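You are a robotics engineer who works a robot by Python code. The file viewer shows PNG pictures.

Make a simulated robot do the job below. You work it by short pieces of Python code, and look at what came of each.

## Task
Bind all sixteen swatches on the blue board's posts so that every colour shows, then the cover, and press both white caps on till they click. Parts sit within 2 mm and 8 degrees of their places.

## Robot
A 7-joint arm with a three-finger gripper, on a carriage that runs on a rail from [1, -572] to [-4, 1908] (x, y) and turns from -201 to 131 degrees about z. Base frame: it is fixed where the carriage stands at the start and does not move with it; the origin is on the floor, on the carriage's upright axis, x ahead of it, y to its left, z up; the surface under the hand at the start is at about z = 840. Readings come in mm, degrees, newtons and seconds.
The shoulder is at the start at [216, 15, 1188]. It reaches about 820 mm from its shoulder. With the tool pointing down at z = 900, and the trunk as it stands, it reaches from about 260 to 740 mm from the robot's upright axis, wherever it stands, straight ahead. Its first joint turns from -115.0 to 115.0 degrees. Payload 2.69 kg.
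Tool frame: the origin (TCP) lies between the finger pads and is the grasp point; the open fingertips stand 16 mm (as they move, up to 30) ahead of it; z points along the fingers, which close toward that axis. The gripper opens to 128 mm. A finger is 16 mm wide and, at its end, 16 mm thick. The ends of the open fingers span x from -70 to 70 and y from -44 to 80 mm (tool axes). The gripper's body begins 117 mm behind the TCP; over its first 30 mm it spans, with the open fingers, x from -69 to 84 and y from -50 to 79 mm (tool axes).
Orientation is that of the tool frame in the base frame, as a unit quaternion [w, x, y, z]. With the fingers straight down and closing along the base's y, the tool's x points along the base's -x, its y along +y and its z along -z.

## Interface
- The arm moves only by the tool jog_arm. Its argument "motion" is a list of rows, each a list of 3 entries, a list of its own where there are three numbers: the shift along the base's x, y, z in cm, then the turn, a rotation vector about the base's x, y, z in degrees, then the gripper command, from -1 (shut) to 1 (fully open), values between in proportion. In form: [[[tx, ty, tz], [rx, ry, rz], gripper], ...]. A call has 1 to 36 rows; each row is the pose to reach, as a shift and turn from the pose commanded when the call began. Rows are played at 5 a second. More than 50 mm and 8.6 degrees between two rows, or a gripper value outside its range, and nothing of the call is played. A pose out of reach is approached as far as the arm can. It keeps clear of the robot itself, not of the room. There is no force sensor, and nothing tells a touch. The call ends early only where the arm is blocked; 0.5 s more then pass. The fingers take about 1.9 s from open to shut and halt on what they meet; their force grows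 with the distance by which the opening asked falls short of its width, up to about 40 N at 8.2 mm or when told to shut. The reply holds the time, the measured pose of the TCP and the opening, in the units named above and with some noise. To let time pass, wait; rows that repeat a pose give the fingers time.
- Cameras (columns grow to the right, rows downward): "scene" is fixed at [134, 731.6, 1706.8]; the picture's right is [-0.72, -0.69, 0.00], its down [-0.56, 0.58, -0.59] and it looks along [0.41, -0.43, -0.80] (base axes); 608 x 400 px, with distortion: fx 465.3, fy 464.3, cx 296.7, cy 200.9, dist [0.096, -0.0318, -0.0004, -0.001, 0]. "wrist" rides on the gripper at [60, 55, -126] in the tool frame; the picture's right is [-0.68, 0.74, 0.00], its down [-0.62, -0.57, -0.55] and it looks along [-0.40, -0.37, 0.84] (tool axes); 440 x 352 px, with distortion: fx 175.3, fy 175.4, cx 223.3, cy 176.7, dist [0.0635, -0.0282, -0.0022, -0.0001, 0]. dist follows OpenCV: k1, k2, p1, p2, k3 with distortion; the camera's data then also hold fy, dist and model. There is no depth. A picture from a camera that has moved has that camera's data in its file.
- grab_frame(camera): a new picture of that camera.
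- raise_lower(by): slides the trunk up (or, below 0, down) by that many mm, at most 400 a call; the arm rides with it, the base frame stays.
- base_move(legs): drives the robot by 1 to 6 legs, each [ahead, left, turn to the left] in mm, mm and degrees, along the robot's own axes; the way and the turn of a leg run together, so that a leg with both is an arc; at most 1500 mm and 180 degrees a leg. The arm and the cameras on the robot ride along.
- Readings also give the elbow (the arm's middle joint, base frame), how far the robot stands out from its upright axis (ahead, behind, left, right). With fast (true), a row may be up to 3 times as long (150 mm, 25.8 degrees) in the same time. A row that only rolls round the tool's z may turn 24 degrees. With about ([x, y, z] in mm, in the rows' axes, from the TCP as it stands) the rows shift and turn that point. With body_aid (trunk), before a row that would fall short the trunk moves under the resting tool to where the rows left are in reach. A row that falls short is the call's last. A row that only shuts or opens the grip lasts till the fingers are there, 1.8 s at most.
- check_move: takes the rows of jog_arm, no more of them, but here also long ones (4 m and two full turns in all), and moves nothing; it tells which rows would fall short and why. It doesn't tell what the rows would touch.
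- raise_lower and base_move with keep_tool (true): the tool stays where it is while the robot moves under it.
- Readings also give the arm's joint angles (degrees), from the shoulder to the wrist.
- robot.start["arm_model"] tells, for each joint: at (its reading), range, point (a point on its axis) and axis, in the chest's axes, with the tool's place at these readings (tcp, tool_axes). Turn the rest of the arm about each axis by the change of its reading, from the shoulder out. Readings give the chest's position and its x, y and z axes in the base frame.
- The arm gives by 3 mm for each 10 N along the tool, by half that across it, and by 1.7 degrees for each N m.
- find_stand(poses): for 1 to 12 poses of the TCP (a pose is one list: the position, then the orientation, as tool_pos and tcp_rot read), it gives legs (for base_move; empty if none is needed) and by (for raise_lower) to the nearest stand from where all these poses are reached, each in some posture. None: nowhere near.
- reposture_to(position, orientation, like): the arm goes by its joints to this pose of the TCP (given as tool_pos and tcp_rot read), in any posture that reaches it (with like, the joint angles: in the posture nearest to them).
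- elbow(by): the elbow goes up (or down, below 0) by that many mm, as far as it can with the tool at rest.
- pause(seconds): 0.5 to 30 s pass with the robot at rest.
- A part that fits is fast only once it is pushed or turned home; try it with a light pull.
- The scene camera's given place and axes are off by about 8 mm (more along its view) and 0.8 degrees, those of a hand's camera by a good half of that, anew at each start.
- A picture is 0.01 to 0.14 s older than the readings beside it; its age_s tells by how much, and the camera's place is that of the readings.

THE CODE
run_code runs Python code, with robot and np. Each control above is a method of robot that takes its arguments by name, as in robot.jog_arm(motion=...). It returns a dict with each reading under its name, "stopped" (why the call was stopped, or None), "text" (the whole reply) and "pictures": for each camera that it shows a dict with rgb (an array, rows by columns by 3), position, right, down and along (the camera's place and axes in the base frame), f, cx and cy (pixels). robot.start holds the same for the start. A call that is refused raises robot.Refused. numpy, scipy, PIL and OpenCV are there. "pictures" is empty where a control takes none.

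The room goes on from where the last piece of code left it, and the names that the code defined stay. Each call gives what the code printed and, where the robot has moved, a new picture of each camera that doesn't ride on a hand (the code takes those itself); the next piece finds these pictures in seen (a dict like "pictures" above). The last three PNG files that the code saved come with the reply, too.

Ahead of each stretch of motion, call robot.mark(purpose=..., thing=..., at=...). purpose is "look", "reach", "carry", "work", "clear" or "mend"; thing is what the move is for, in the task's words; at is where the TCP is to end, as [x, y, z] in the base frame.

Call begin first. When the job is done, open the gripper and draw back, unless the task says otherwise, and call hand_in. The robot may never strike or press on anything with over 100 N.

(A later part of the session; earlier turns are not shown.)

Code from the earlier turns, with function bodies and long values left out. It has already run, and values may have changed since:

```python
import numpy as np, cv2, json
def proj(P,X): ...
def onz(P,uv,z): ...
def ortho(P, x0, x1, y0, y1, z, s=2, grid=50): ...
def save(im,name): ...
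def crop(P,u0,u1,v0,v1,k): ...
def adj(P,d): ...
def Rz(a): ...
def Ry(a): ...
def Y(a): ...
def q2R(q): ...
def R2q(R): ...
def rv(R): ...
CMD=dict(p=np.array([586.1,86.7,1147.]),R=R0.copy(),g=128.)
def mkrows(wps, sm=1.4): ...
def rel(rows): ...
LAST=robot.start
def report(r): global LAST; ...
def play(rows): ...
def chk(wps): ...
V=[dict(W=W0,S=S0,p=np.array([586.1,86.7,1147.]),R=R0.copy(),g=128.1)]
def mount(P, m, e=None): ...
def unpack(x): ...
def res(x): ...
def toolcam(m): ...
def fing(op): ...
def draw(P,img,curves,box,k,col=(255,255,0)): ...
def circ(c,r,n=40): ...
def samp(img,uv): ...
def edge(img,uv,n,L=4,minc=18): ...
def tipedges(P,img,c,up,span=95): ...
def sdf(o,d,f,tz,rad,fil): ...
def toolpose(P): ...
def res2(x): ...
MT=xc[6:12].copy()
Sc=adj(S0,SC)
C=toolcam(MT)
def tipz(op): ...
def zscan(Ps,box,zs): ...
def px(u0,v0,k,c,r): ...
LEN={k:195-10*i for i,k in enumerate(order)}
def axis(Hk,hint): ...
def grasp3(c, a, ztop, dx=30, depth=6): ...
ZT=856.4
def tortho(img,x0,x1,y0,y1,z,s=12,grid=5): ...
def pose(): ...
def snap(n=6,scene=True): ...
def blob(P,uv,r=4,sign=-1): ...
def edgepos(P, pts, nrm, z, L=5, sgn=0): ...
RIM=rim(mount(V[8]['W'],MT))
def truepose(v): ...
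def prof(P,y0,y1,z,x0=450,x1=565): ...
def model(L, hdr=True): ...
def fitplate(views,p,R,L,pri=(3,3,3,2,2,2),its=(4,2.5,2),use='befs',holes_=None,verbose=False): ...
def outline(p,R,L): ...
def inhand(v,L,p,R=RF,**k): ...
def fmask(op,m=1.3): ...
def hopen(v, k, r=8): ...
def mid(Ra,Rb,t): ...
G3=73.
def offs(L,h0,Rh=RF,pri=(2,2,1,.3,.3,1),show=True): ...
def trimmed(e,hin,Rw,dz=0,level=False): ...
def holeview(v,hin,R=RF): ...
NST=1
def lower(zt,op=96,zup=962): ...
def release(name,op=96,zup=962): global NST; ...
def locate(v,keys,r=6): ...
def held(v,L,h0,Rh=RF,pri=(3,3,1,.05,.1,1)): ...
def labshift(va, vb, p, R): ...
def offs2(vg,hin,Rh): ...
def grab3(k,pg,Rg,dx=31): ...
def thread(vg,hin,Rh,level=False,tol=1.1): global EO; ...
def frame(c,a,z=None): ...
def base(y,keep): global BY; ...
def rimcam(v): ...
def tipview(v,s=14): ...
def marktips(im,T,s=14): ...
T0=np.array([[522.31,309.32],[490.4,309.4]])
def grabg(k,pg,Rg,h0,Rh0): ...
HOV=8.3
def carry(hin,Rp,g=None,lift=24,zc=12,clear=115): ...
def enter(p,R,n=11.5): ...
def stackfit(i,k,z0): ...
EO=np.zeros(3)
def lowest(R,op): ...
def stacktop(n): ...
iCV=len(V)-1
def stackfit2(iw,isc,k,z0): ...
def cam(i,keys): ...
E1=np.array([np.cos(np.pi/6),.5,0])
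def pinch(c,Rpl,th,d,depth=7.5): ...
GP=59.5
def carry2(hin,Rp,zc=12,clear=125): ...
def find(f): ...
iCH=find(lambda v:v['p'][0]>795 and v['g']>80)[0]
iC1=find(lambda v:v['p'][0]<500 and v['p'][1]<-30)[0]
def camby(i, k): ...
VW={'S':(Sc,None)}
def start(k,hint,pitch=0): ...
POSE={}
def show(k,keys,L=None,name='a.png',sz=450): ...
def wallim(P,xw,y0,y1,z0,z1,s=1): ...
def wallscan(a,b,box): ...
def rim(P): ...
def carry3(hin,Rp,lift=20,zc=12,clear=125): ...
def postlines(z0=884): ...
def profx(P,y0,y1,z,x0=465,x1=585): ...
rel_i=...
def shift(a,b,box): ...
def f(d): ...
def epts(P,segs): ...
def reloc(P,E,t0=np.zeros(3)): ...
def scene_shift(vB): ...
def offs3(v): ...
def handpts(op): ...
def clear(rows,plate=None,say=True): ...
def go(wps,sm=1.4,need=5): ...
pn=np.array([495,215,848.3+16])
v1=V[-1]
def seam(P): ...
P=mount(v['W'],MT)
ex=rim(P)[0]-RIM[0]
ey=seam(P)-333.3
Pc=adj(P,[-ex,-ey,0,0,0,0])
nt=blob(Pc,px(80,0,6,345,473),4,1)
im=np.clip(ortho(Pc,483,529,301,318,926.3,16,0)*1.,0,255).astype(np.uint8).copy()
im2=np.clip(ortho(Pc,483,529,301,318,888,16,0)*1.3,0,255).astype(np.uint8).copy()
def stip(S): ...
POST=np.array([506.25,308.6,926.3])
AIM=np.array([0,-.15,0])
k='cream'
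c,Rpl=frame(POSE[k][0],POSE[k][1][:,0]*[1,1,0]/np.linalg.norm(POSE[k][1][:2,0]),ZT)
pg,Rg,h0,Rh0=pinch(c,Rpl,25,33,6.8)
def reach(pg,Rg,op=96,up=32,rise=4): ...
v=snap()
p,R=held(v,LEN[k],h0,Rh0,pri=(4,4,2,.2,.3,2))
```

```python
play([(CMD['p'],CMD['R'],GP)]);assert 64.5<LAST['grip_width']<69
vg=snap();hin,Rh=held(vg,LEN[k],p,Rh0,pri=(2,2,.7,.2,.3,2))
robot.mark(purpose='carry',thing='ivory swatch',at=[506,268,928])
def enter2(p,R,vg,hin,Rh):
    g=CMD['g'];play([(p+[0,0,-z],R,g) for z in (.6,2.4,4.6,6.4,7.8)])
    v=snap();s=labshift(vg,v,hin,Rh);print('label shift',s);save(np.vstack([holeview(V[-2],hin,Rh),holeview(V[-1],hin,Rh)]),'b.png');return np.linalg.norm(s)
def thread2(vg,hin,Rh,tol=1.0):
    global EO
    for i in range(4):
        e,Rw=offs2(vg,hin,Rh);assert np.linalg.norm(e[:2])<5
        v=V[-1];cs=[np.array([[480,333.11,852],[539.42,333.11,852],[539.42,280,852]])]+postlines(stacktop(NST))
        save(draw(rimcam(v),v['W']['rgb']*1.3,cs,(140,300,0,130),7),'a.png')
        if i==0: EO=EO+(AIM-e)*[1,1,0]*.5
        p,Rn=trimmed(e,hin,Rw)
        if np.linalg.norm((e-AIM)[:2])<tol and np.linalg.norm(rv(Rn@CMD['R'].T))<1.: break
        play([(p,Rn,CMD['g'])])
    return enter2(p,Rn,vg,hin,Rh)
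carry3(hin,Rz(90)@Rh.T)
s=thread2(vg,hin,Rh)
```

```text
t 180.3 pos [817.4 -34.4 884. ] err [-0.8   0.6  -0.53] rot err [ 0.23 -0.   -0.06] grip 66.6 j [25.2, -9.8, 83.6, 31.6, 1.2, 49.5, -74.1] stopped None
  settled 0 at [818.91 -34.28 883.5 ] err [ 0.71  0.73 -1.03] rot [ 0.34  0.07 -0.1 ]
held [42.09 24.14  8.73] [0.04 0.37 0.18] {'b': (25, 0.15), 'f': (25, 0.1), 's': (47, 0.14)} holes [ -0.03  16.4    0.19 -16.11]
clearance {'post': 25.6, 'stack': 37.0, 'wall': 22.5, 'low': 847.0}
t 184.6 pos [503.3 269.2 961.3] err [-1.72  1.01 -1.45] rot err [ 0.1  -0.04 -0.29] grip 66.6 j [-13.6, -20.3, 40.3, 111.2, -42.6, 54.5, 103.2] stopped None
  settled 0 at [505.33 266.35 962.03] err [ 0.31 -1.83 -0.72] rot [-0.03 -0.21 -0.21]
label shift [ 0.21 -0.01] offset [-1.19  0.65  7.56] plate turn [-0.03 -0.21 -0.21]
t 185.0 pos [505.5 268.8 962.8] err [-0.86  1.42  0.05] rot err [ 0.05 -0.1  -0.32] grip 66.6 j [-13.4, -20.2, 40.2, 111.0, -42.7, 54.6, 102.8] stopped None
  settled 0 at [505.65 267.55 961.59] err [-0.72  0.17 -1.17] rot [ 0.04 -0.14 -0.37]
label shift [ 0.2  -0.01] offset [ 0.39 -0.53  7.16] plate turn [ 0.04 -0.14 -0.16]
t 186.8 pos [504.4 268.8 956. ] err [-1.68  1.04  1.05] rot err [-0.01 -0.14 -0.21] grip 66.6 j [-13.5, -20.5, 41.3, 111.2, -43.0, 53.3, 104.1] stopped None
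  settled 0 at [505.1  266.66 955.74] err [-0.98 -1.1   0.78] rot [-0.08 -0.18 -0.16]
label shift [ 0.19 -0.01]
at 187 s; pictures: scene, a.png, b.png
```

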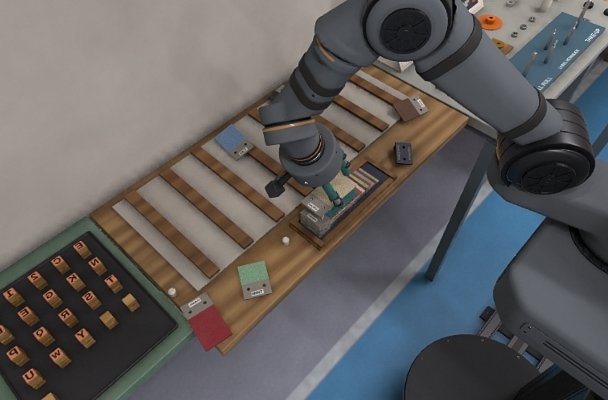

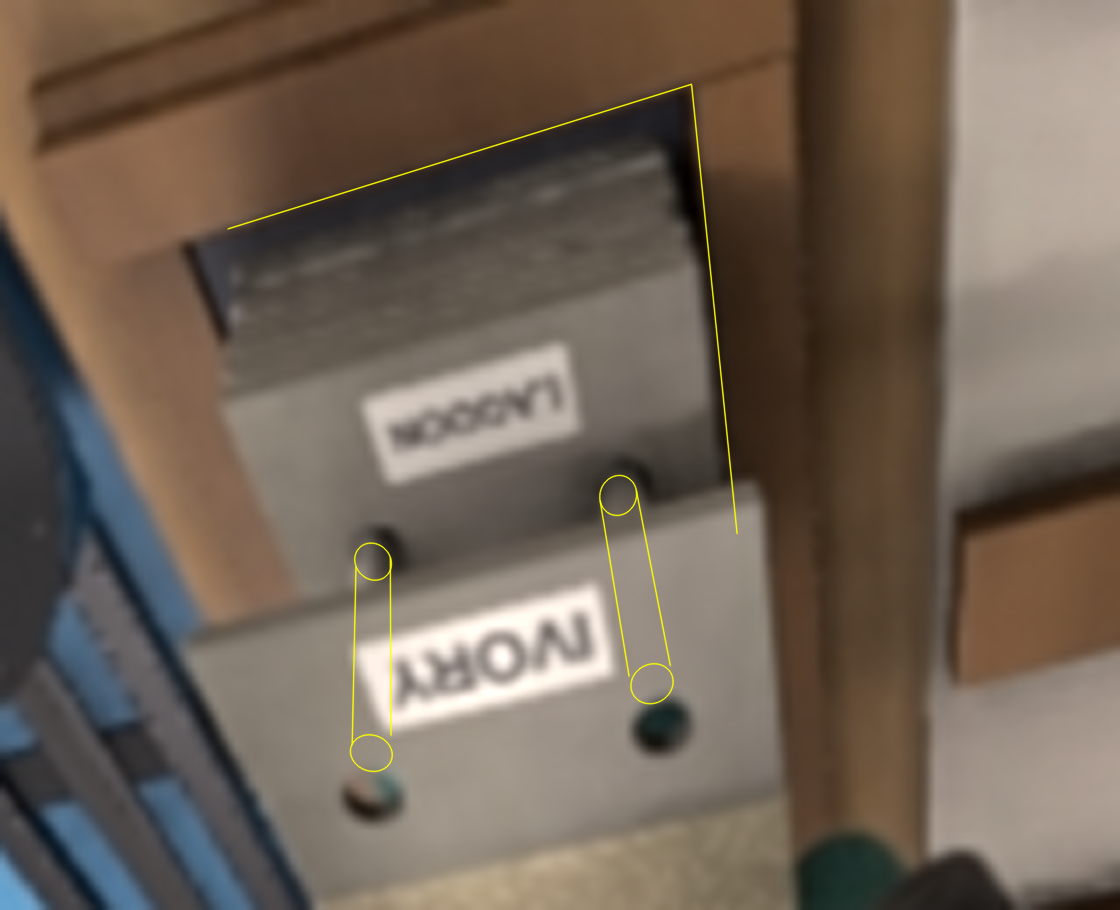

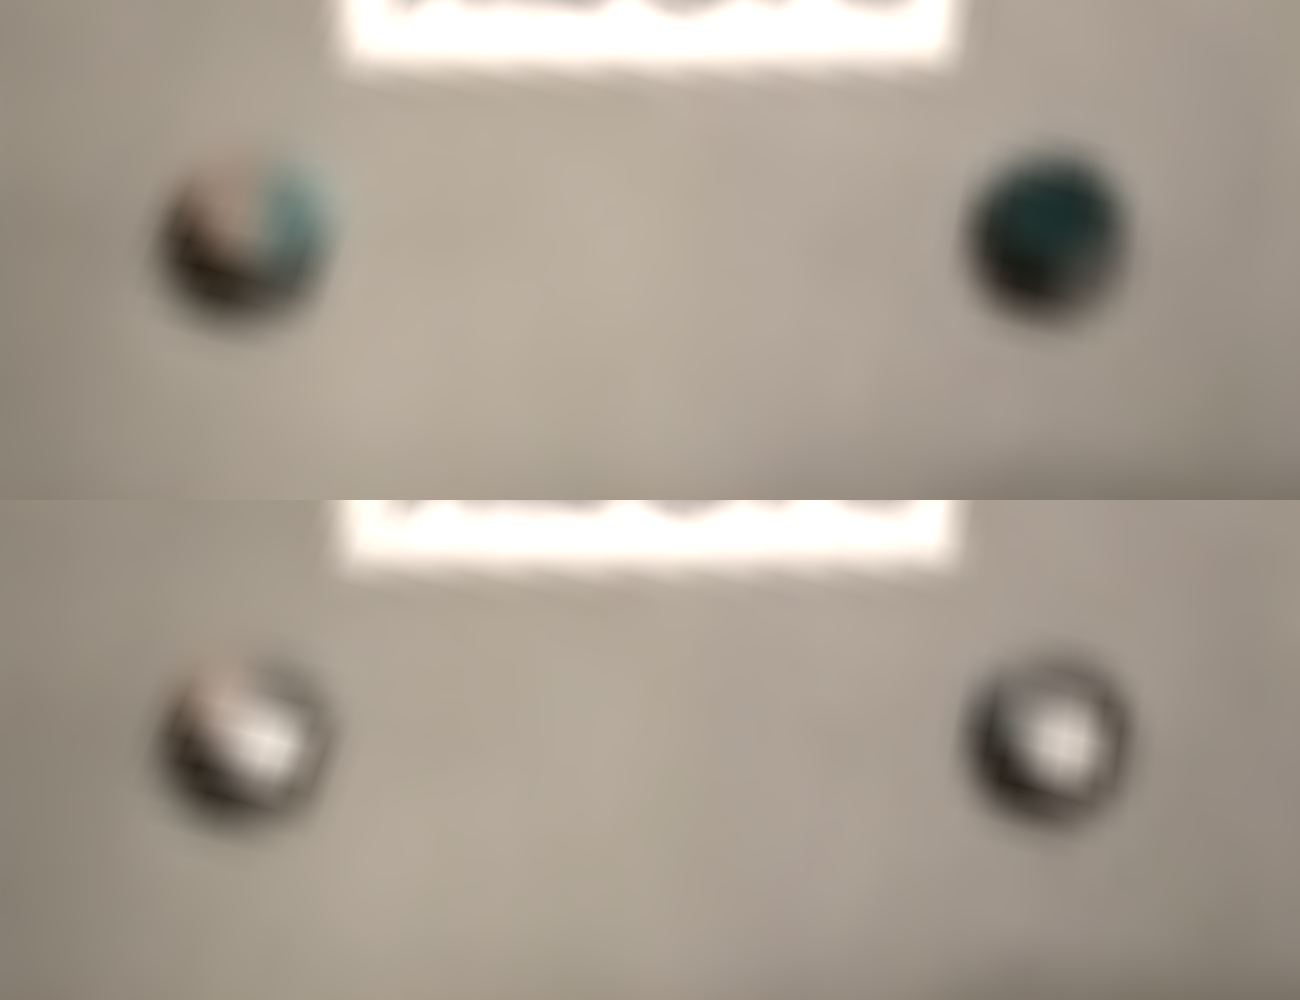

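```python
print(EO,HOV,LEN,list(VW),E1)
v=snap()
save(np.hstack([cv2.resize(v['W']['rgb'],(880,704))]),'a.png')
save(holeview(v,hin,Rh),'b.png')
save(cv2.resize(v['S']['rgb'],(1216,800),interpolation=cv2.INTER_CUBIC),'c.png')
```

```text
[-0.63 -0.35  0.  ] 8.3 {'navy': 195, 'sand': 185, 'moss': 175, 'rose': 165, 'slate': 155, 'yellow': 145, 'plum': 135, 'chalk': 125, 'rust': 115, 'teal': 105, 'cream': 95, 'red': 85, 'sky': 75, 'brown': 65, 'mint': 55, 'ink': 45} ['S', 0, 1, 2, 3, 'ch', 'sa', 'ro', 'mo', 'ye', 'ru', 'pl', 'na', 'sl', 'c1', 'cv', 'rm', 6] [0.87 0.5  0.  ]
  settled 0 at [505.1  266.66 955.74] err [-0.98 -1.1   0.78] rot [-0.08 -0.18 -0.16]
at 187 s; pictures: a.png, b.png, c.png
```

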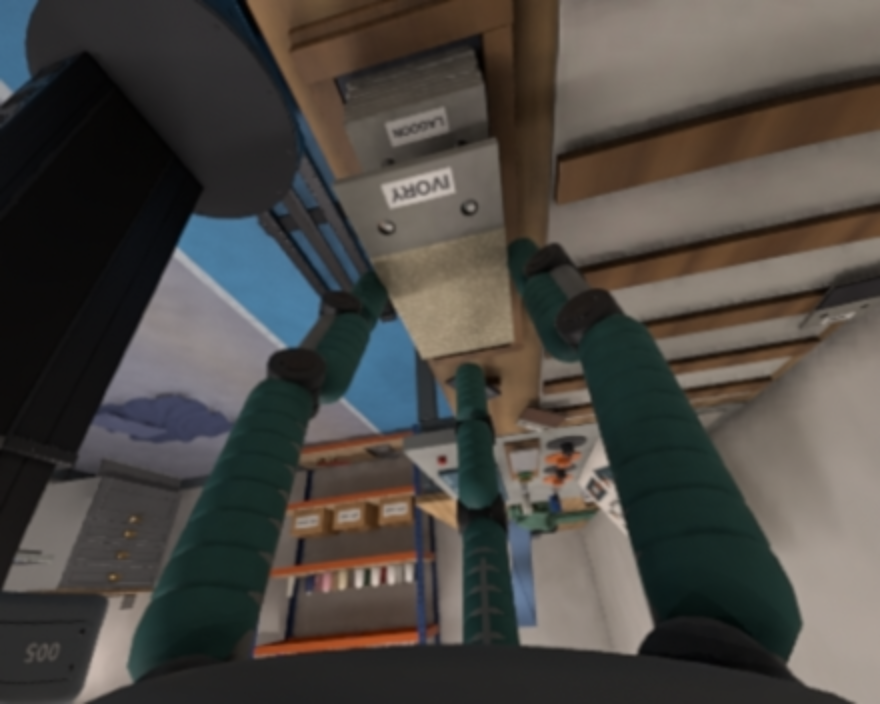

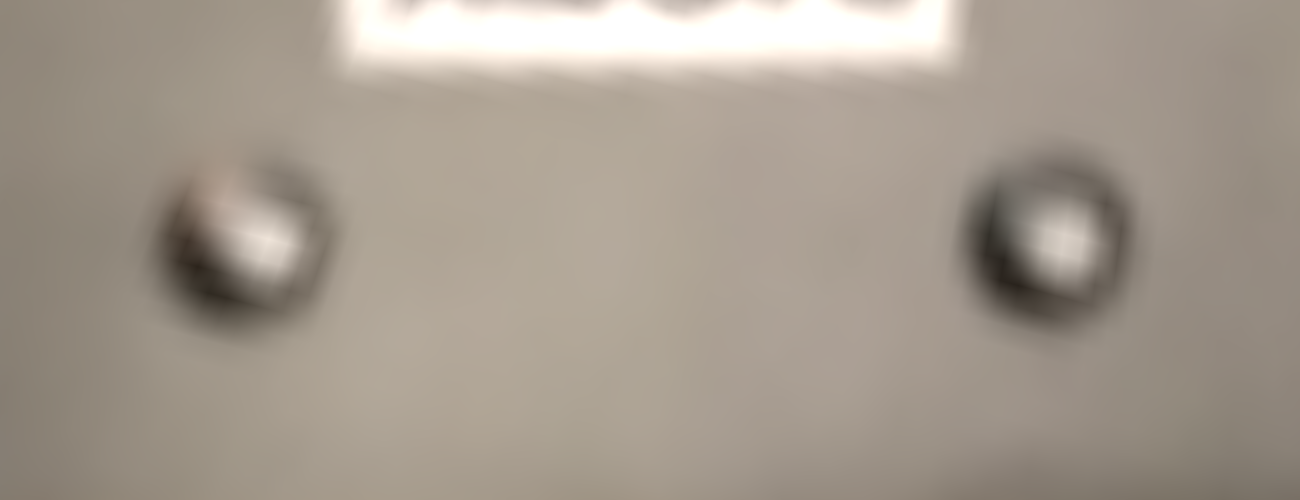

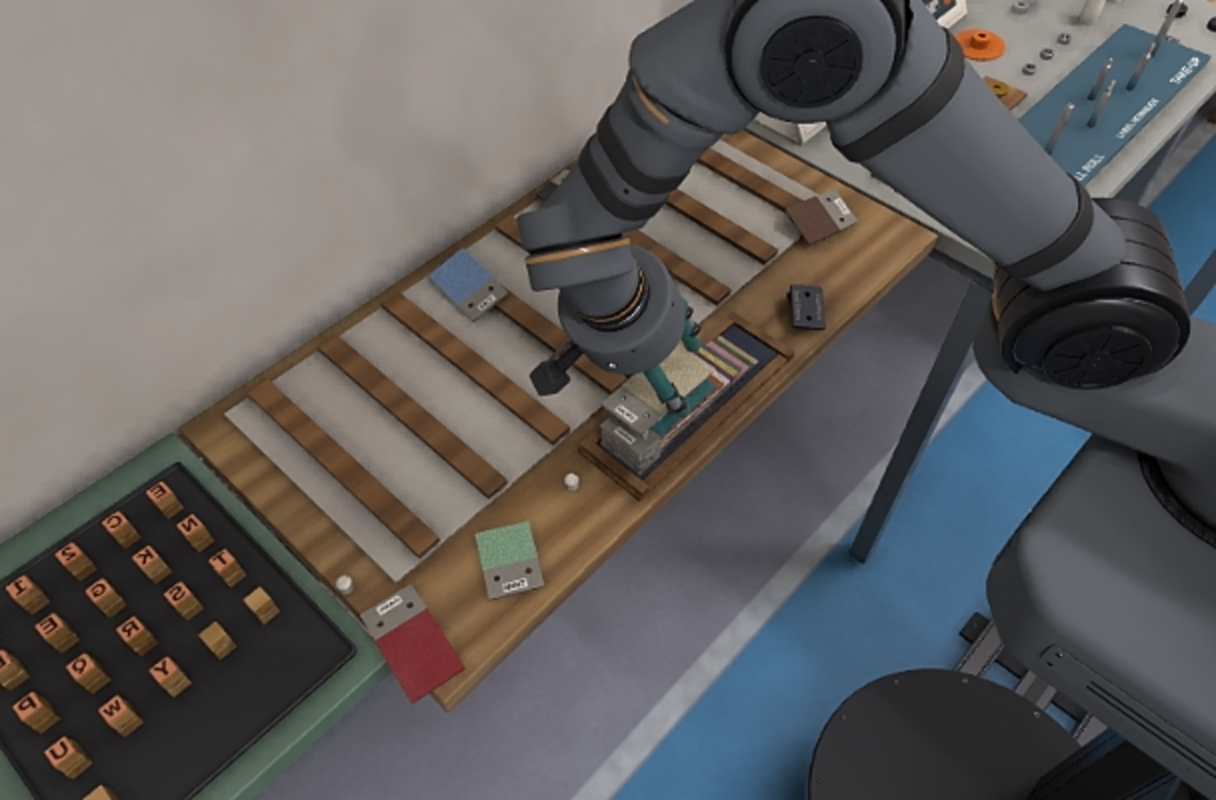

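```python
zt=stacktop(NST)+1.5-lowest(CMD['R'],67)
print(zt, 'plate top then', zt+(CMD['R']@hin)[2], 'stack', stacktop(NST))
p=CMD['p'].copy();R=CMD['R']
robot.mark(purpose='carry',thing='ivory swatch',at=[round(p[0]),round(p[1]),round(zt)])
go([(p+[.4,0,-4],R,None,8),(np.r_[p[0]+.4,p[1],zt+7],R,None,16),(np.r_[p[0]+.4,p[1],zt],R,None,8)])
v=snap();print(labshift(vg,v,hin,Rh))
save(np.hstack([crop(v['W'],120,360,40,280,4),crop(v['S'],285,405,145,265,8)]),'r.png')
```

```text
927.7269825434495 plate top then 899.5747694974962 stack 888.0
clearance {'post': 15.5, 'stack': 3.2, 'wall': 99.0, 'low': 889.5}
t 187.8 pos [506.2 269.4 928.1] err [-0.28  1.64  0.37] rot err [ 0.08 -0.18 -0.1 ] grip 66.6 j [-13.1, -20.8, 45.8, 110.8, -43.8, 48.9, 108.2] stopped None
  settled 0 at [506.93 267.88 927.98] err [0.45 0.12 0.26] rot [ 0.04 -0.21 -0.03]
[ 0.18 -0.03]
at 188 s; pictures: scene, r.png
```

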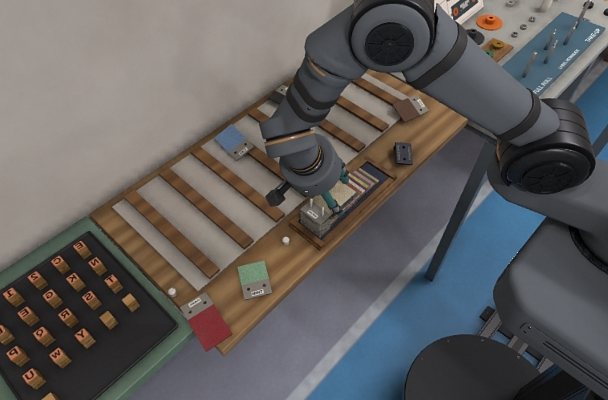

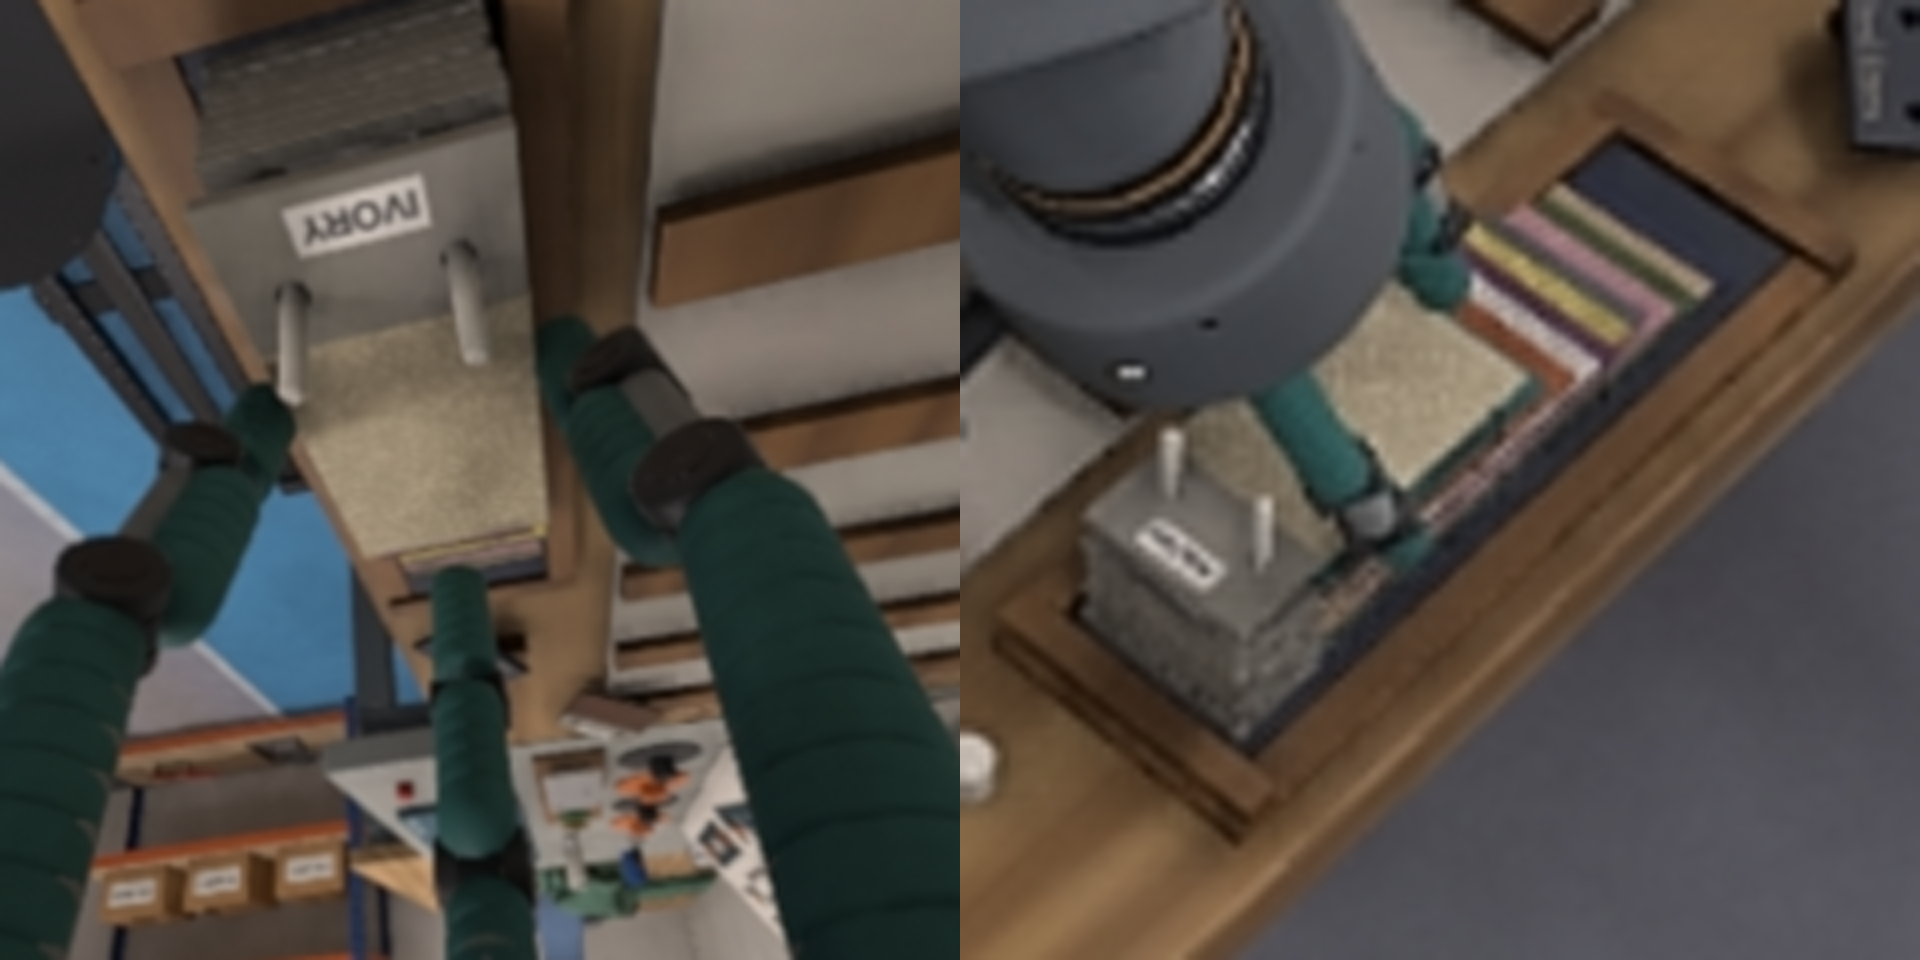

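```python
release('ivory swatch',86,round(939-lowest(CMD['R'],86)))
p,R=POSE['red'];print(p,R)
a=R[:,0].copy();a[2]=0;a/=np.linalg.norm(a)
pg,Rg=grasp3(p,a,841.7,dx=31,depth=4)
print(pg,Rg)
chk([(mid_p,mid(CMD['R'],Rg,t)) for t,mid_p in [(.33,CMD['p']+(pg-CMD['p'])*[.33,.33,0]),(.66,CMD['p']+(pg-CMD['p'])*[.66,.66,0]),(1,pg+[0,0,30]),(1,pg)]])
print(robot.start['arm_model'])
save(show('red',['S',0,1,2,3][:1]),'a.png')
```

```text
t 188.5 pos [506.2 269.5 928.1] err [-0.28  1.74  0.37] rot err [ 0.08 -0.18 -0.1 ] grip 86.1 j [-13.1, -20.8, 45.8, 110.8, -43.8, 48.9, 108.2] stopped None
clearance {'post': 20.4, 'stack': 9.8, 'wall': 99.0, 'low': 891.9}
t 189.6 pos [505.8 269.7 975.7] err [-0.68  1.94 -1.3 ] rot err [ 0.08 -0.18 -0.1 ] grip 86.1 j [-13.6, -20.2, 37.9, 111.1, -42.5, 56.8, 100.5] stopped None
  settled 0 at [507.31 268.12 976.77] err [ 0.83  0.36 -0.23] rot [ 0.14 -0.19 -0.02]
[546.14 605.82 841.77] [[ 0.98  0.18 -0.02]
 [-0.18  0.98 -0.01]
 [ 0.02  0.01  1.  ]]
[517.87 623.31 865.09] [[ 0.98 -0.18  0.  ]
 [-0.18 -0.98  0.  ]
 [ 0.   -0.   -1.  ]]
would fall short: row 3, 4 (row 3: joint 4, 7 at its end (1 is at the shoulder); short by 53.0 mm and 16.0 degrees; another posture of the arm reaches the last pose; with body_aid the robot looks for a place from which the rows are in reach)
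{'at': [-5.52, -5.62, 22.59, 84.07, -25.48, 87.22, -14.34], 'range': [[-112.0, 112.0], [-135.0, 135.0], [-18.0, 155.0], [2.0, 147.0], [-164.0, 164.0], [-164.0, 164.0], [-172.0, 172.0]], 'point': [[60.0, 0.0, -100.0], [216.3, 15.1, -20.0], [216.3, 15.1, 0.0], [356.3, 42.7, 251.7], [436.3, 58.4, 263.9], [585.3, 87.8, 218.5], [585.3, 87.8, 148.5]], 'axis': [[0.0, 0.0, -1.0], [0.0, 0.0, -1.0], [-0.1932, 0.9812, 0.0], [-0.1932, 0.9812, 0.0], [0.94, 0.1851, -0.2866], [0.2144, 0.839, -0.5002], [-0.0001, 0.0, -1.0]], 'slides': [False, False, False, False, False, False, False], 'tcp': [585.3, 87.8, -61.5], 'tool_axes': [[-1.0, 0.0, 0.0001], [0.0, 1.0, 0.0], [-0.0001, 0.0, -1.0]]}
at 190 s; pictures: scene, r.png, a.png
```

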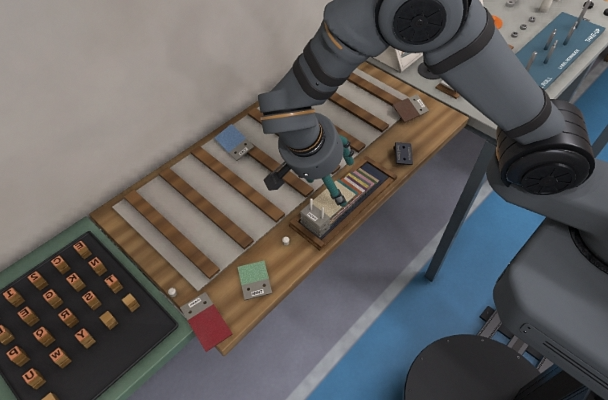

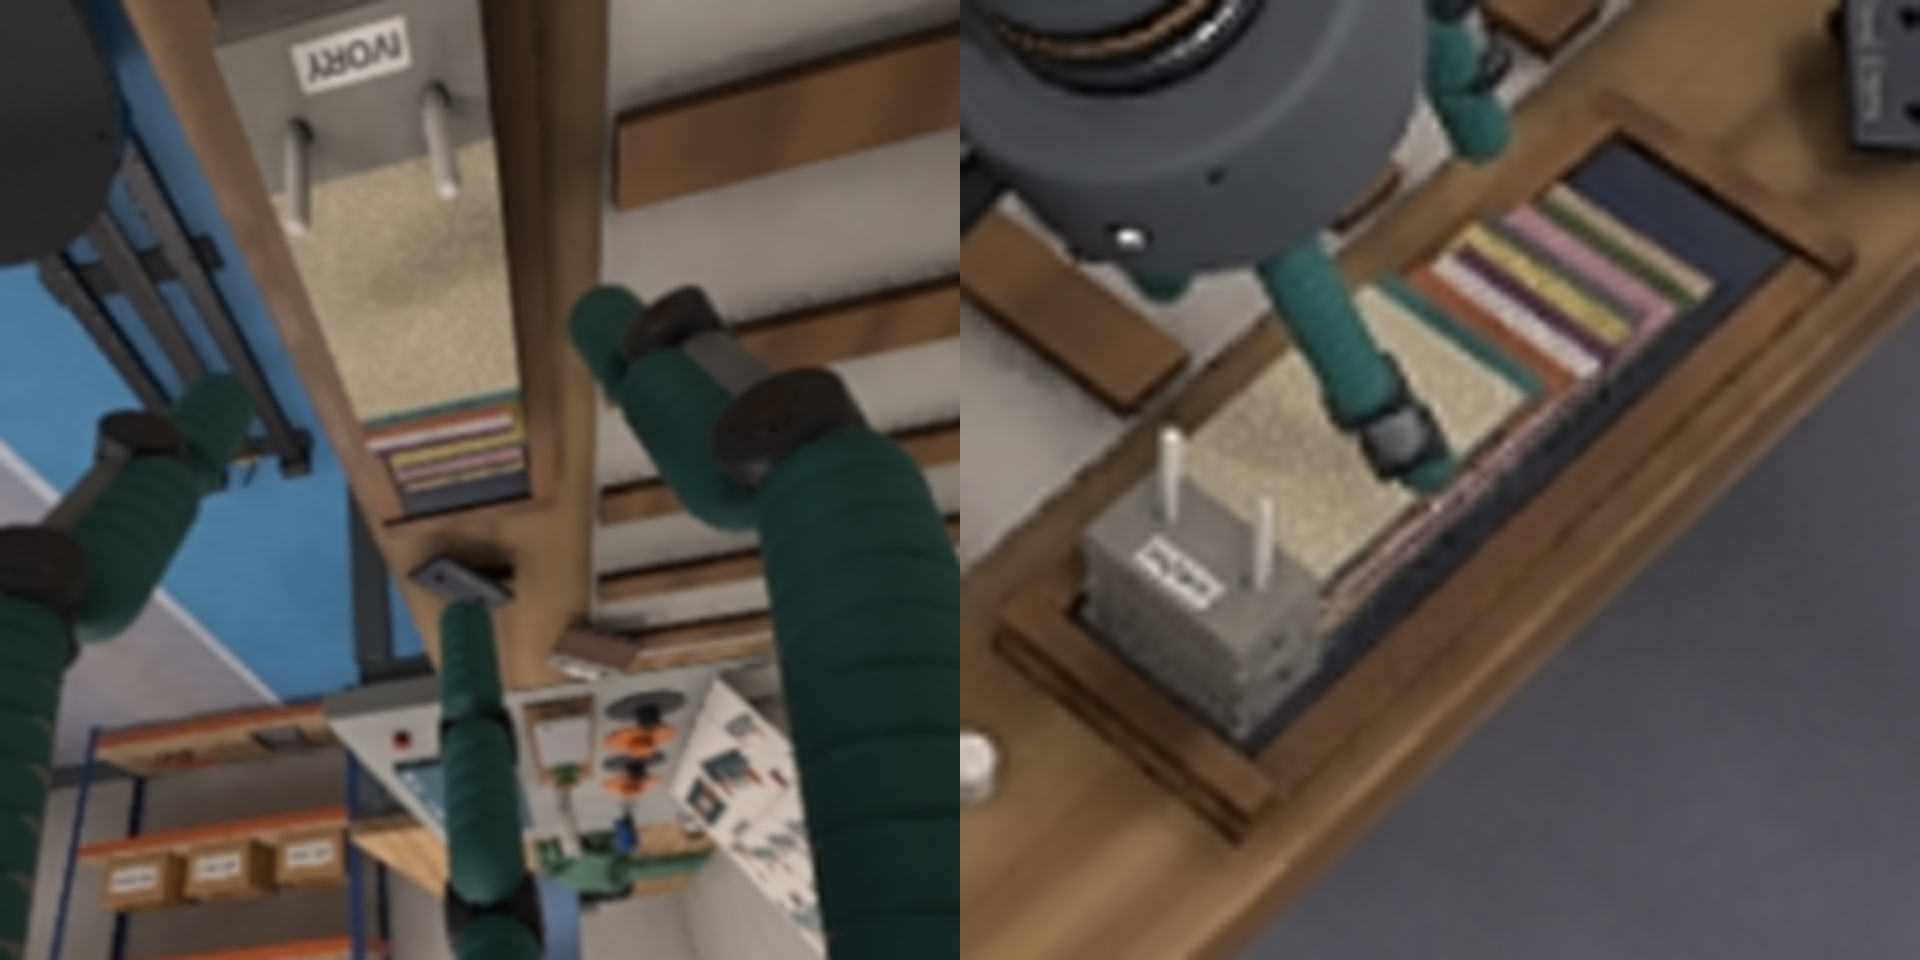

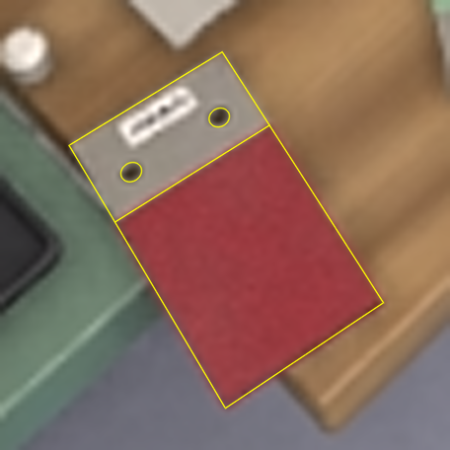

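```python
def path(p0,R0,p1,R1,n=8): return [(p0+(p1-p0)*t,mid(R0,R1,t)) for t in np.arange(1,n+1)/n]
for dB in (0,120,200,270,340):
    tg=pg-[0,dB,0]
    print(dB,end=' ');chk(path(CMD['p'],CMD['R'],tg+[0,0,32],Rg)+[(tg,Rg)])
print('mirrored');Rm=Rz(60)@Rg
pm=pg+24*Rg[:,1]
chk(path(CMD['p'],CMD['R'],pm+[0,0,32],Rm)+[(pm,Rm)])
print(LAST['text'])
```

```text
0 would fall short: row 8, 9 (row 8: joint 4, 7 at its end (1 is at the shoulder); short by 48.0 mm and 17.0 degrees; another posture of the arm reaches the last pose; with body_aid the robot looks for a place from which the rows are in reach)
120 would fall short: row 8, 9 (row 8: joint 4, 7 at its end (1 is at the shoulder); short by 13.0 mm and 7.0 degrees; another posture of the arm reaches the last pose; with body_aid the robot looks for a place from which the rows are in reach)
200 would fall short: row 9 (row 9: joint 4, 7 at its end (1 is at the shoulder); short by 22.0 mm and 1.0 degrees; another posture of the arm reaches the last pose; with body_aid the robot looks for a place from which the rows are in reach)
270 would fall short: row 9 (row 9: the arm would meet the robot's body; short by 32.0 mm and 2.0 degrees; another posture of the arm reaches the last pose; with body_aid the robot looks for a place from which the rows are in reach)
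340 every row is in reach
mirrored
every row is in reach
time_s: 189.6
tool_pos: [505.8, 269.7, 975.7]
tcp_rot: [0.108, 0.488, 0.846, -0.183]
grip_width: 86.1
joint angles: [-13.6, -20.2, 37.9, 111.1, -42.5, 56.8, 100.5]
elbow: [382.3, 299.7, 1416.2]
joints allow a turn about the tool's z of: [70.0, -270.0]
trunk travel left (down, up): [-825.0, 165.0]
robot x, y, heading: [-2.4, 149.1, 0.2]
stands out: [576.0, 219.0, 1973.0, 929.0]
chest position: [-1.0, 146.6, 1208.5]
chest axes: [[1.0, 0.0096, -0.0001], [-0.0096, 1.0, 0.0], [0.0001, 0.0, 1.0]]
at 190 s; pictures: scene
```

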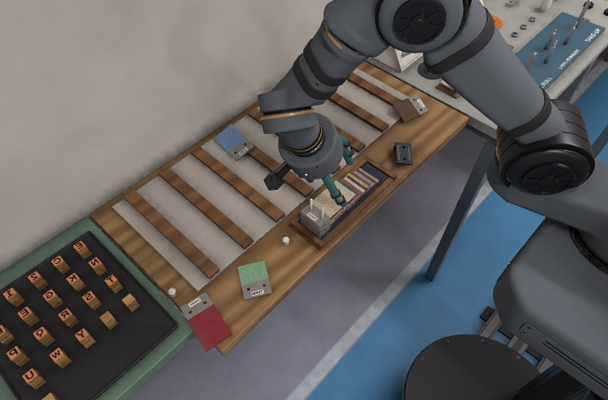

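```python
c,Rpl=frame(POSE['red'][0],a,841.7)
pg,Rg=pm.copy(),Rm.copy();pg[2]=864.9
h0=Rg.T@(c-pg);Rh0=Rg.T@Rpl;print(pg,h0,Rh0)
robot.mark(purpose='reach',thing='cherry swatch',at=[round(x) for x in pg])
reach(pg,Rg)
v=snap();p,R=held(v,LEN['red'],h0,Rh0,pri=(4,4,2,.05,.15,2))
print('off in plate axes',Rh0.T@(p-h0))
save(draw(C,v['W']['rgb']*1.2,outline(p,R,LEN['red']),(0,440,0,352),3),'a.png')
```

```text
[513.46 599.72 864.9 ] [25.89 20.85 23.2 ] [[ 0.5   0.87  0.  ]
 [ 0.87 -0.5   0.  ]
 [ 0.    0.   -1.  ]]
clearance {'post': 21.4, 'stack': 48.5, 'wall': 99.0, 'low': 840.2}
t 192.7 pos [512.3 600.1 865.9] err [-1.16  0.38  1.  ] rot err [-0.05  0.1  -0.13] grip 95.1 j [-36.8, -10.2, 71.8, 57.1, -16.1, 60.0, 162.2] stopped None
  settled 0 at [512.14 601.64 865.79] err [-1.33  1.92  0.89] rot [-0.23  0.18 -0.22]
held [25.22 21.8  23.49] [ 0.   -0.27 -0.06] {'b': (25, 0.08), 'e': (25, 0.06), 'f': (25, 0.07), 's': (57, 0.18)} holes [ -0.04  15.72   0.28 -16.43]
off in plate axes [ 0.49 -1.05 -0.29]
at 193 s; pictures: scene, a.png
```

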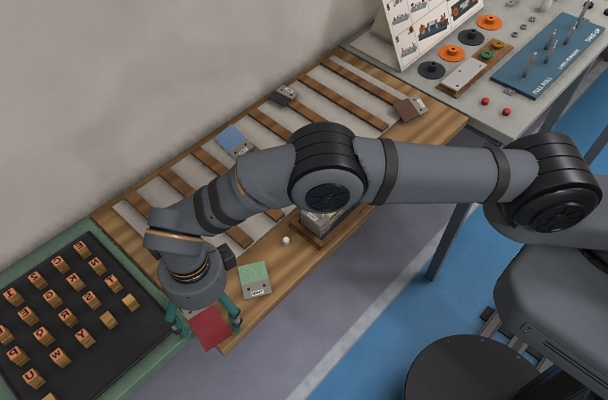

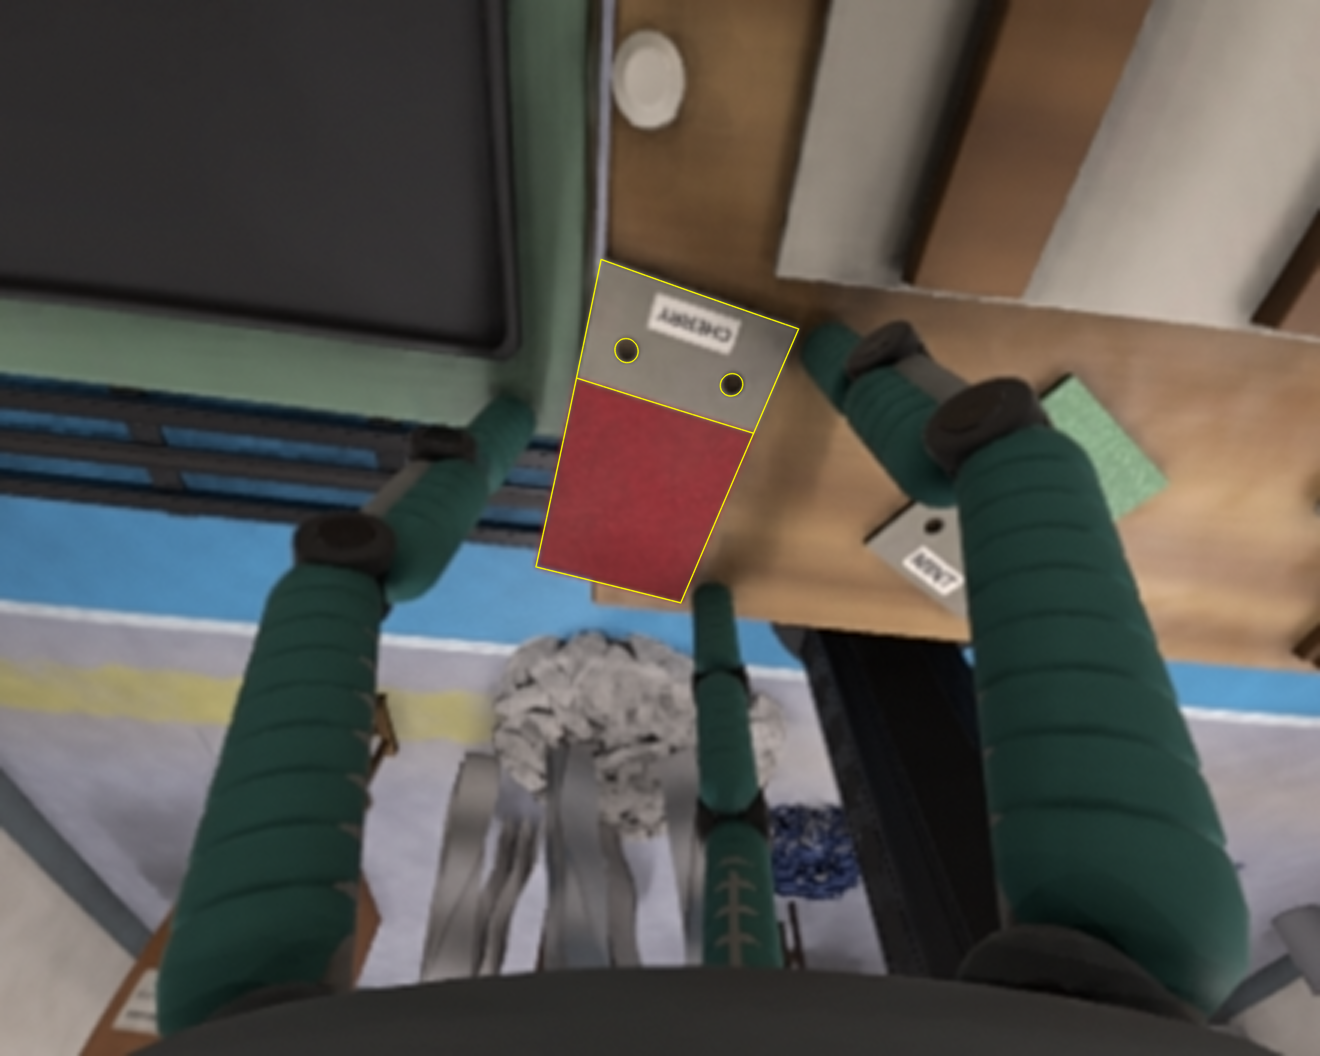

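```python
VW['rd']=(mount(v['W'],MT),fmask(v['g']));iRD=len(V)-1
play([(CMD['p'],CMD['R'],G3)]);assert 77<LAST['grip_width']<82
vg=snap();hin,Rh=held(vg,LEN['red'],p-Rh0[:,1]*(Rh0[:,1]@(p-h0)),Rh0,pri=(2,2,1,.05,.15,.3))
print('plate axes',Rh0.T@hin)
save(draw(C,vg['W']['rgb']*1.2,outline(hin,Rh,LEN['red']),(120,340,50,230),6),'a.png')
print(RIM,MT,len(V))
```

```text
t 194.0 pos [511.8 600.  867.9] err [-1.66  0.28  3.  ] rot err [ 0.05 -0.1  -0.13] grip 78.3 j [-36.7, -10.3, 71.3, 57.7, -16.0, 59.6, 162.3] stopped None
  settled 0 at [512.38 600.07 867.2 ] err [-1.08  0.35  2.3 ] rot [-0.11 -0.01 -0.07]
held [25.95 21.21 25.81] [-0.   -0.35 -0.03] {'b': (25, 0.09), 'e': (25, 0.12), 'f': (25, 0.06), 's': (38, 0.19)} holes [  0.05  15.81   0.34 -16.38]
plate axes [ 31.34  11.87 -25.81]
[539.42 333.11] [-1.76  6.26 -1.79 -0.17  0.45  0.36] 98
at 194 s; pictures: scene, a.png
```

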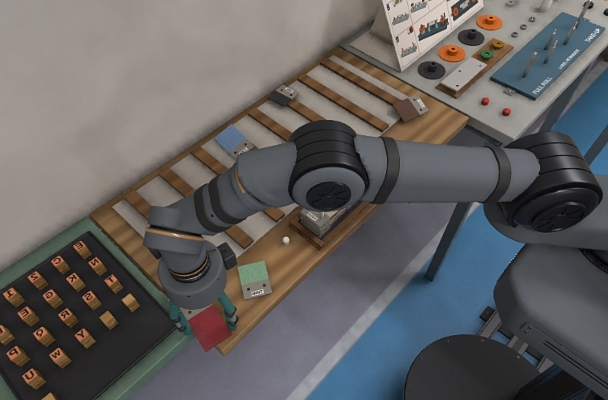

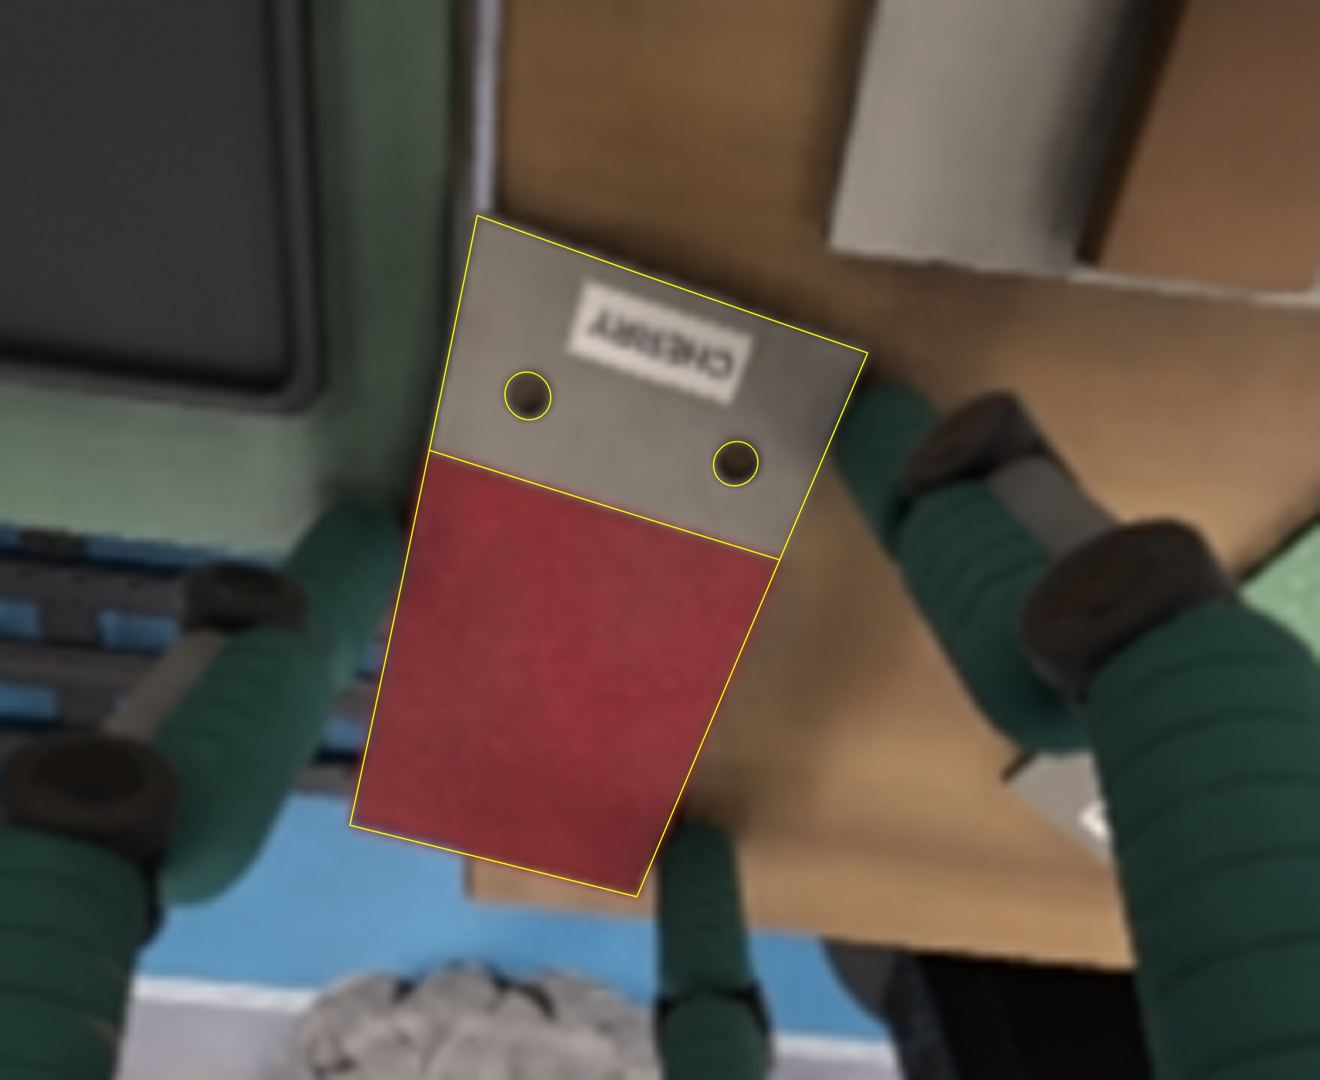

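```python
Rp=Rz(90)@Rh.T;tg=POST+[0,0,HOV]-Rp@hin
robot.mark(purpose='carry',thing='cherry swatch',at=[round(x) for x in tg])
go([(CMD['p']+[0,-1,14],None,None,7)])
v=snap();print(labshift(vg,v,hin,Rh));h2,R2=held(v,LEN['red'],hin,Rh,pri=(2,2,2,2,1,.3))
save(draw(C,v['W']['rgb']*1.2,outline(h2,R2,LEN['red']),(120,340,50,230),6),'a.png')
```

```text
clearance {'post': 99.0, 'stack': 99.0, 'wall': 99.0, 'low': 837.6}
t 195.2 pos [512.2 599.5 878.8] err [-1.26  0.78 -0.1 ] rot err [ 0.05 -0.1  -0.13] grip 78.3 j [-36.5, -10.6, 69.3, 59.2, -16.1, 60.1, 162.2] stopped None
  settled 0 at [512.16 599.18 877.79] err [-1.31  0.47 -1.11] rot [-0.04 -0.01 -0.17]
[0.02 0.  ]
held [26.28 21.57 24.57] [ 0.08 -0.41  0.1 ] {'b': (25, 0.07), 'e': (25, 0.08), 'f': (25, 0.11), 's': (38, 0.15)} holes [  0.21  15.84   0.25 -16.25]
at 195 s; pictures: scene, a.png
```

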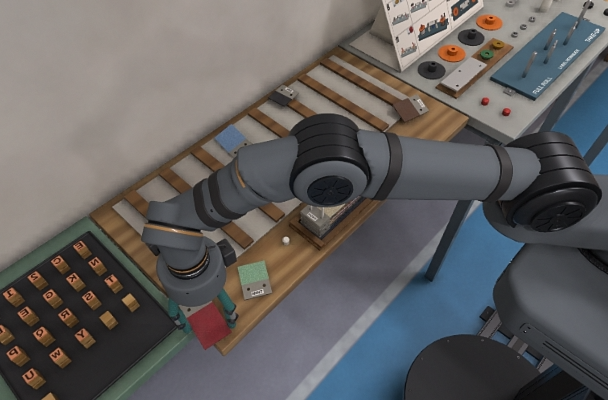

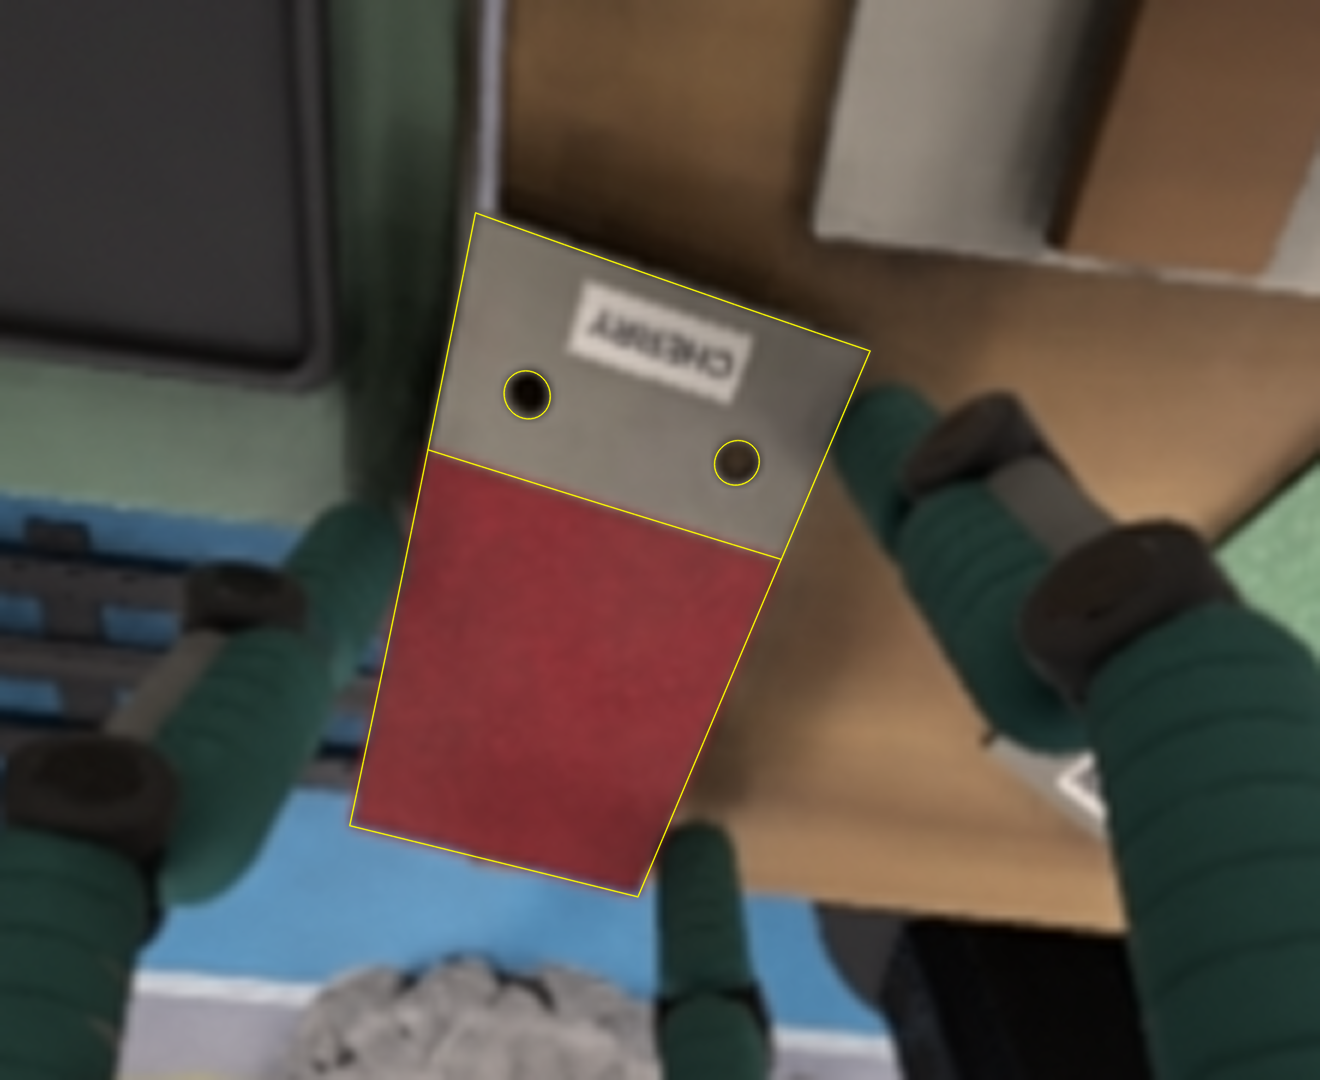

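```python
hin=(hin+h2)/2;Rh=mid(Rh,R2,.5);hin=hin+Rh[:,:2]@[.15,-.1]
Rp=Rz(90)@Rh.T;tg=POST+[0,0,HOV]-Rp@hin+EO
p0=CMD['p'].copy();t=.5;m=p0+(tg-p0)*t;m[2]=tg[2]+14
go([(p0+[0,-12,16],None,None,16),(m,mid(CMD['R'],Rp,t),None,32),(tg+[0,0,12],Rp,None,30),(tg,Rp,None,7)])
v=snap(8);print(labshift(vg,v,hin,Rh))
P=mount(v['W'],MT)
save(ortho(P,440,620,280,390,852,7,10),'a.png')
save(holeview(v,hin,Rh),'b.png')
save(cv2.resize(v['W']['rgb'],(1320,1056),interpolation=cv2.INTER_CUBIC),'c.png')
print(P['position'])
```

```text
clearance {'post': 11.1, 'stack': 40.1, 'wall': 99.0, 'low': 852.2}
t 198.8 pos [517.9 279.5 959.4] err [ 0.49  2.74 -0.7 ] rot err [-0.11  0.22 -0.25] grip 78.3 j [2.3, -26.6, 33.8, 117.2, -9.7, 33.9, 47.4] stopped None
  settled 0 at [519.52 278.49 959.3 ] err [ 2.11  1.73 -0.81] rot [-0.03  0.05 -0.34]
[ 0.12 -0.25]
[ 495.18  353.47 1089.59]
at 199 s; pictures: scene, a.png, b.png, c.png
```

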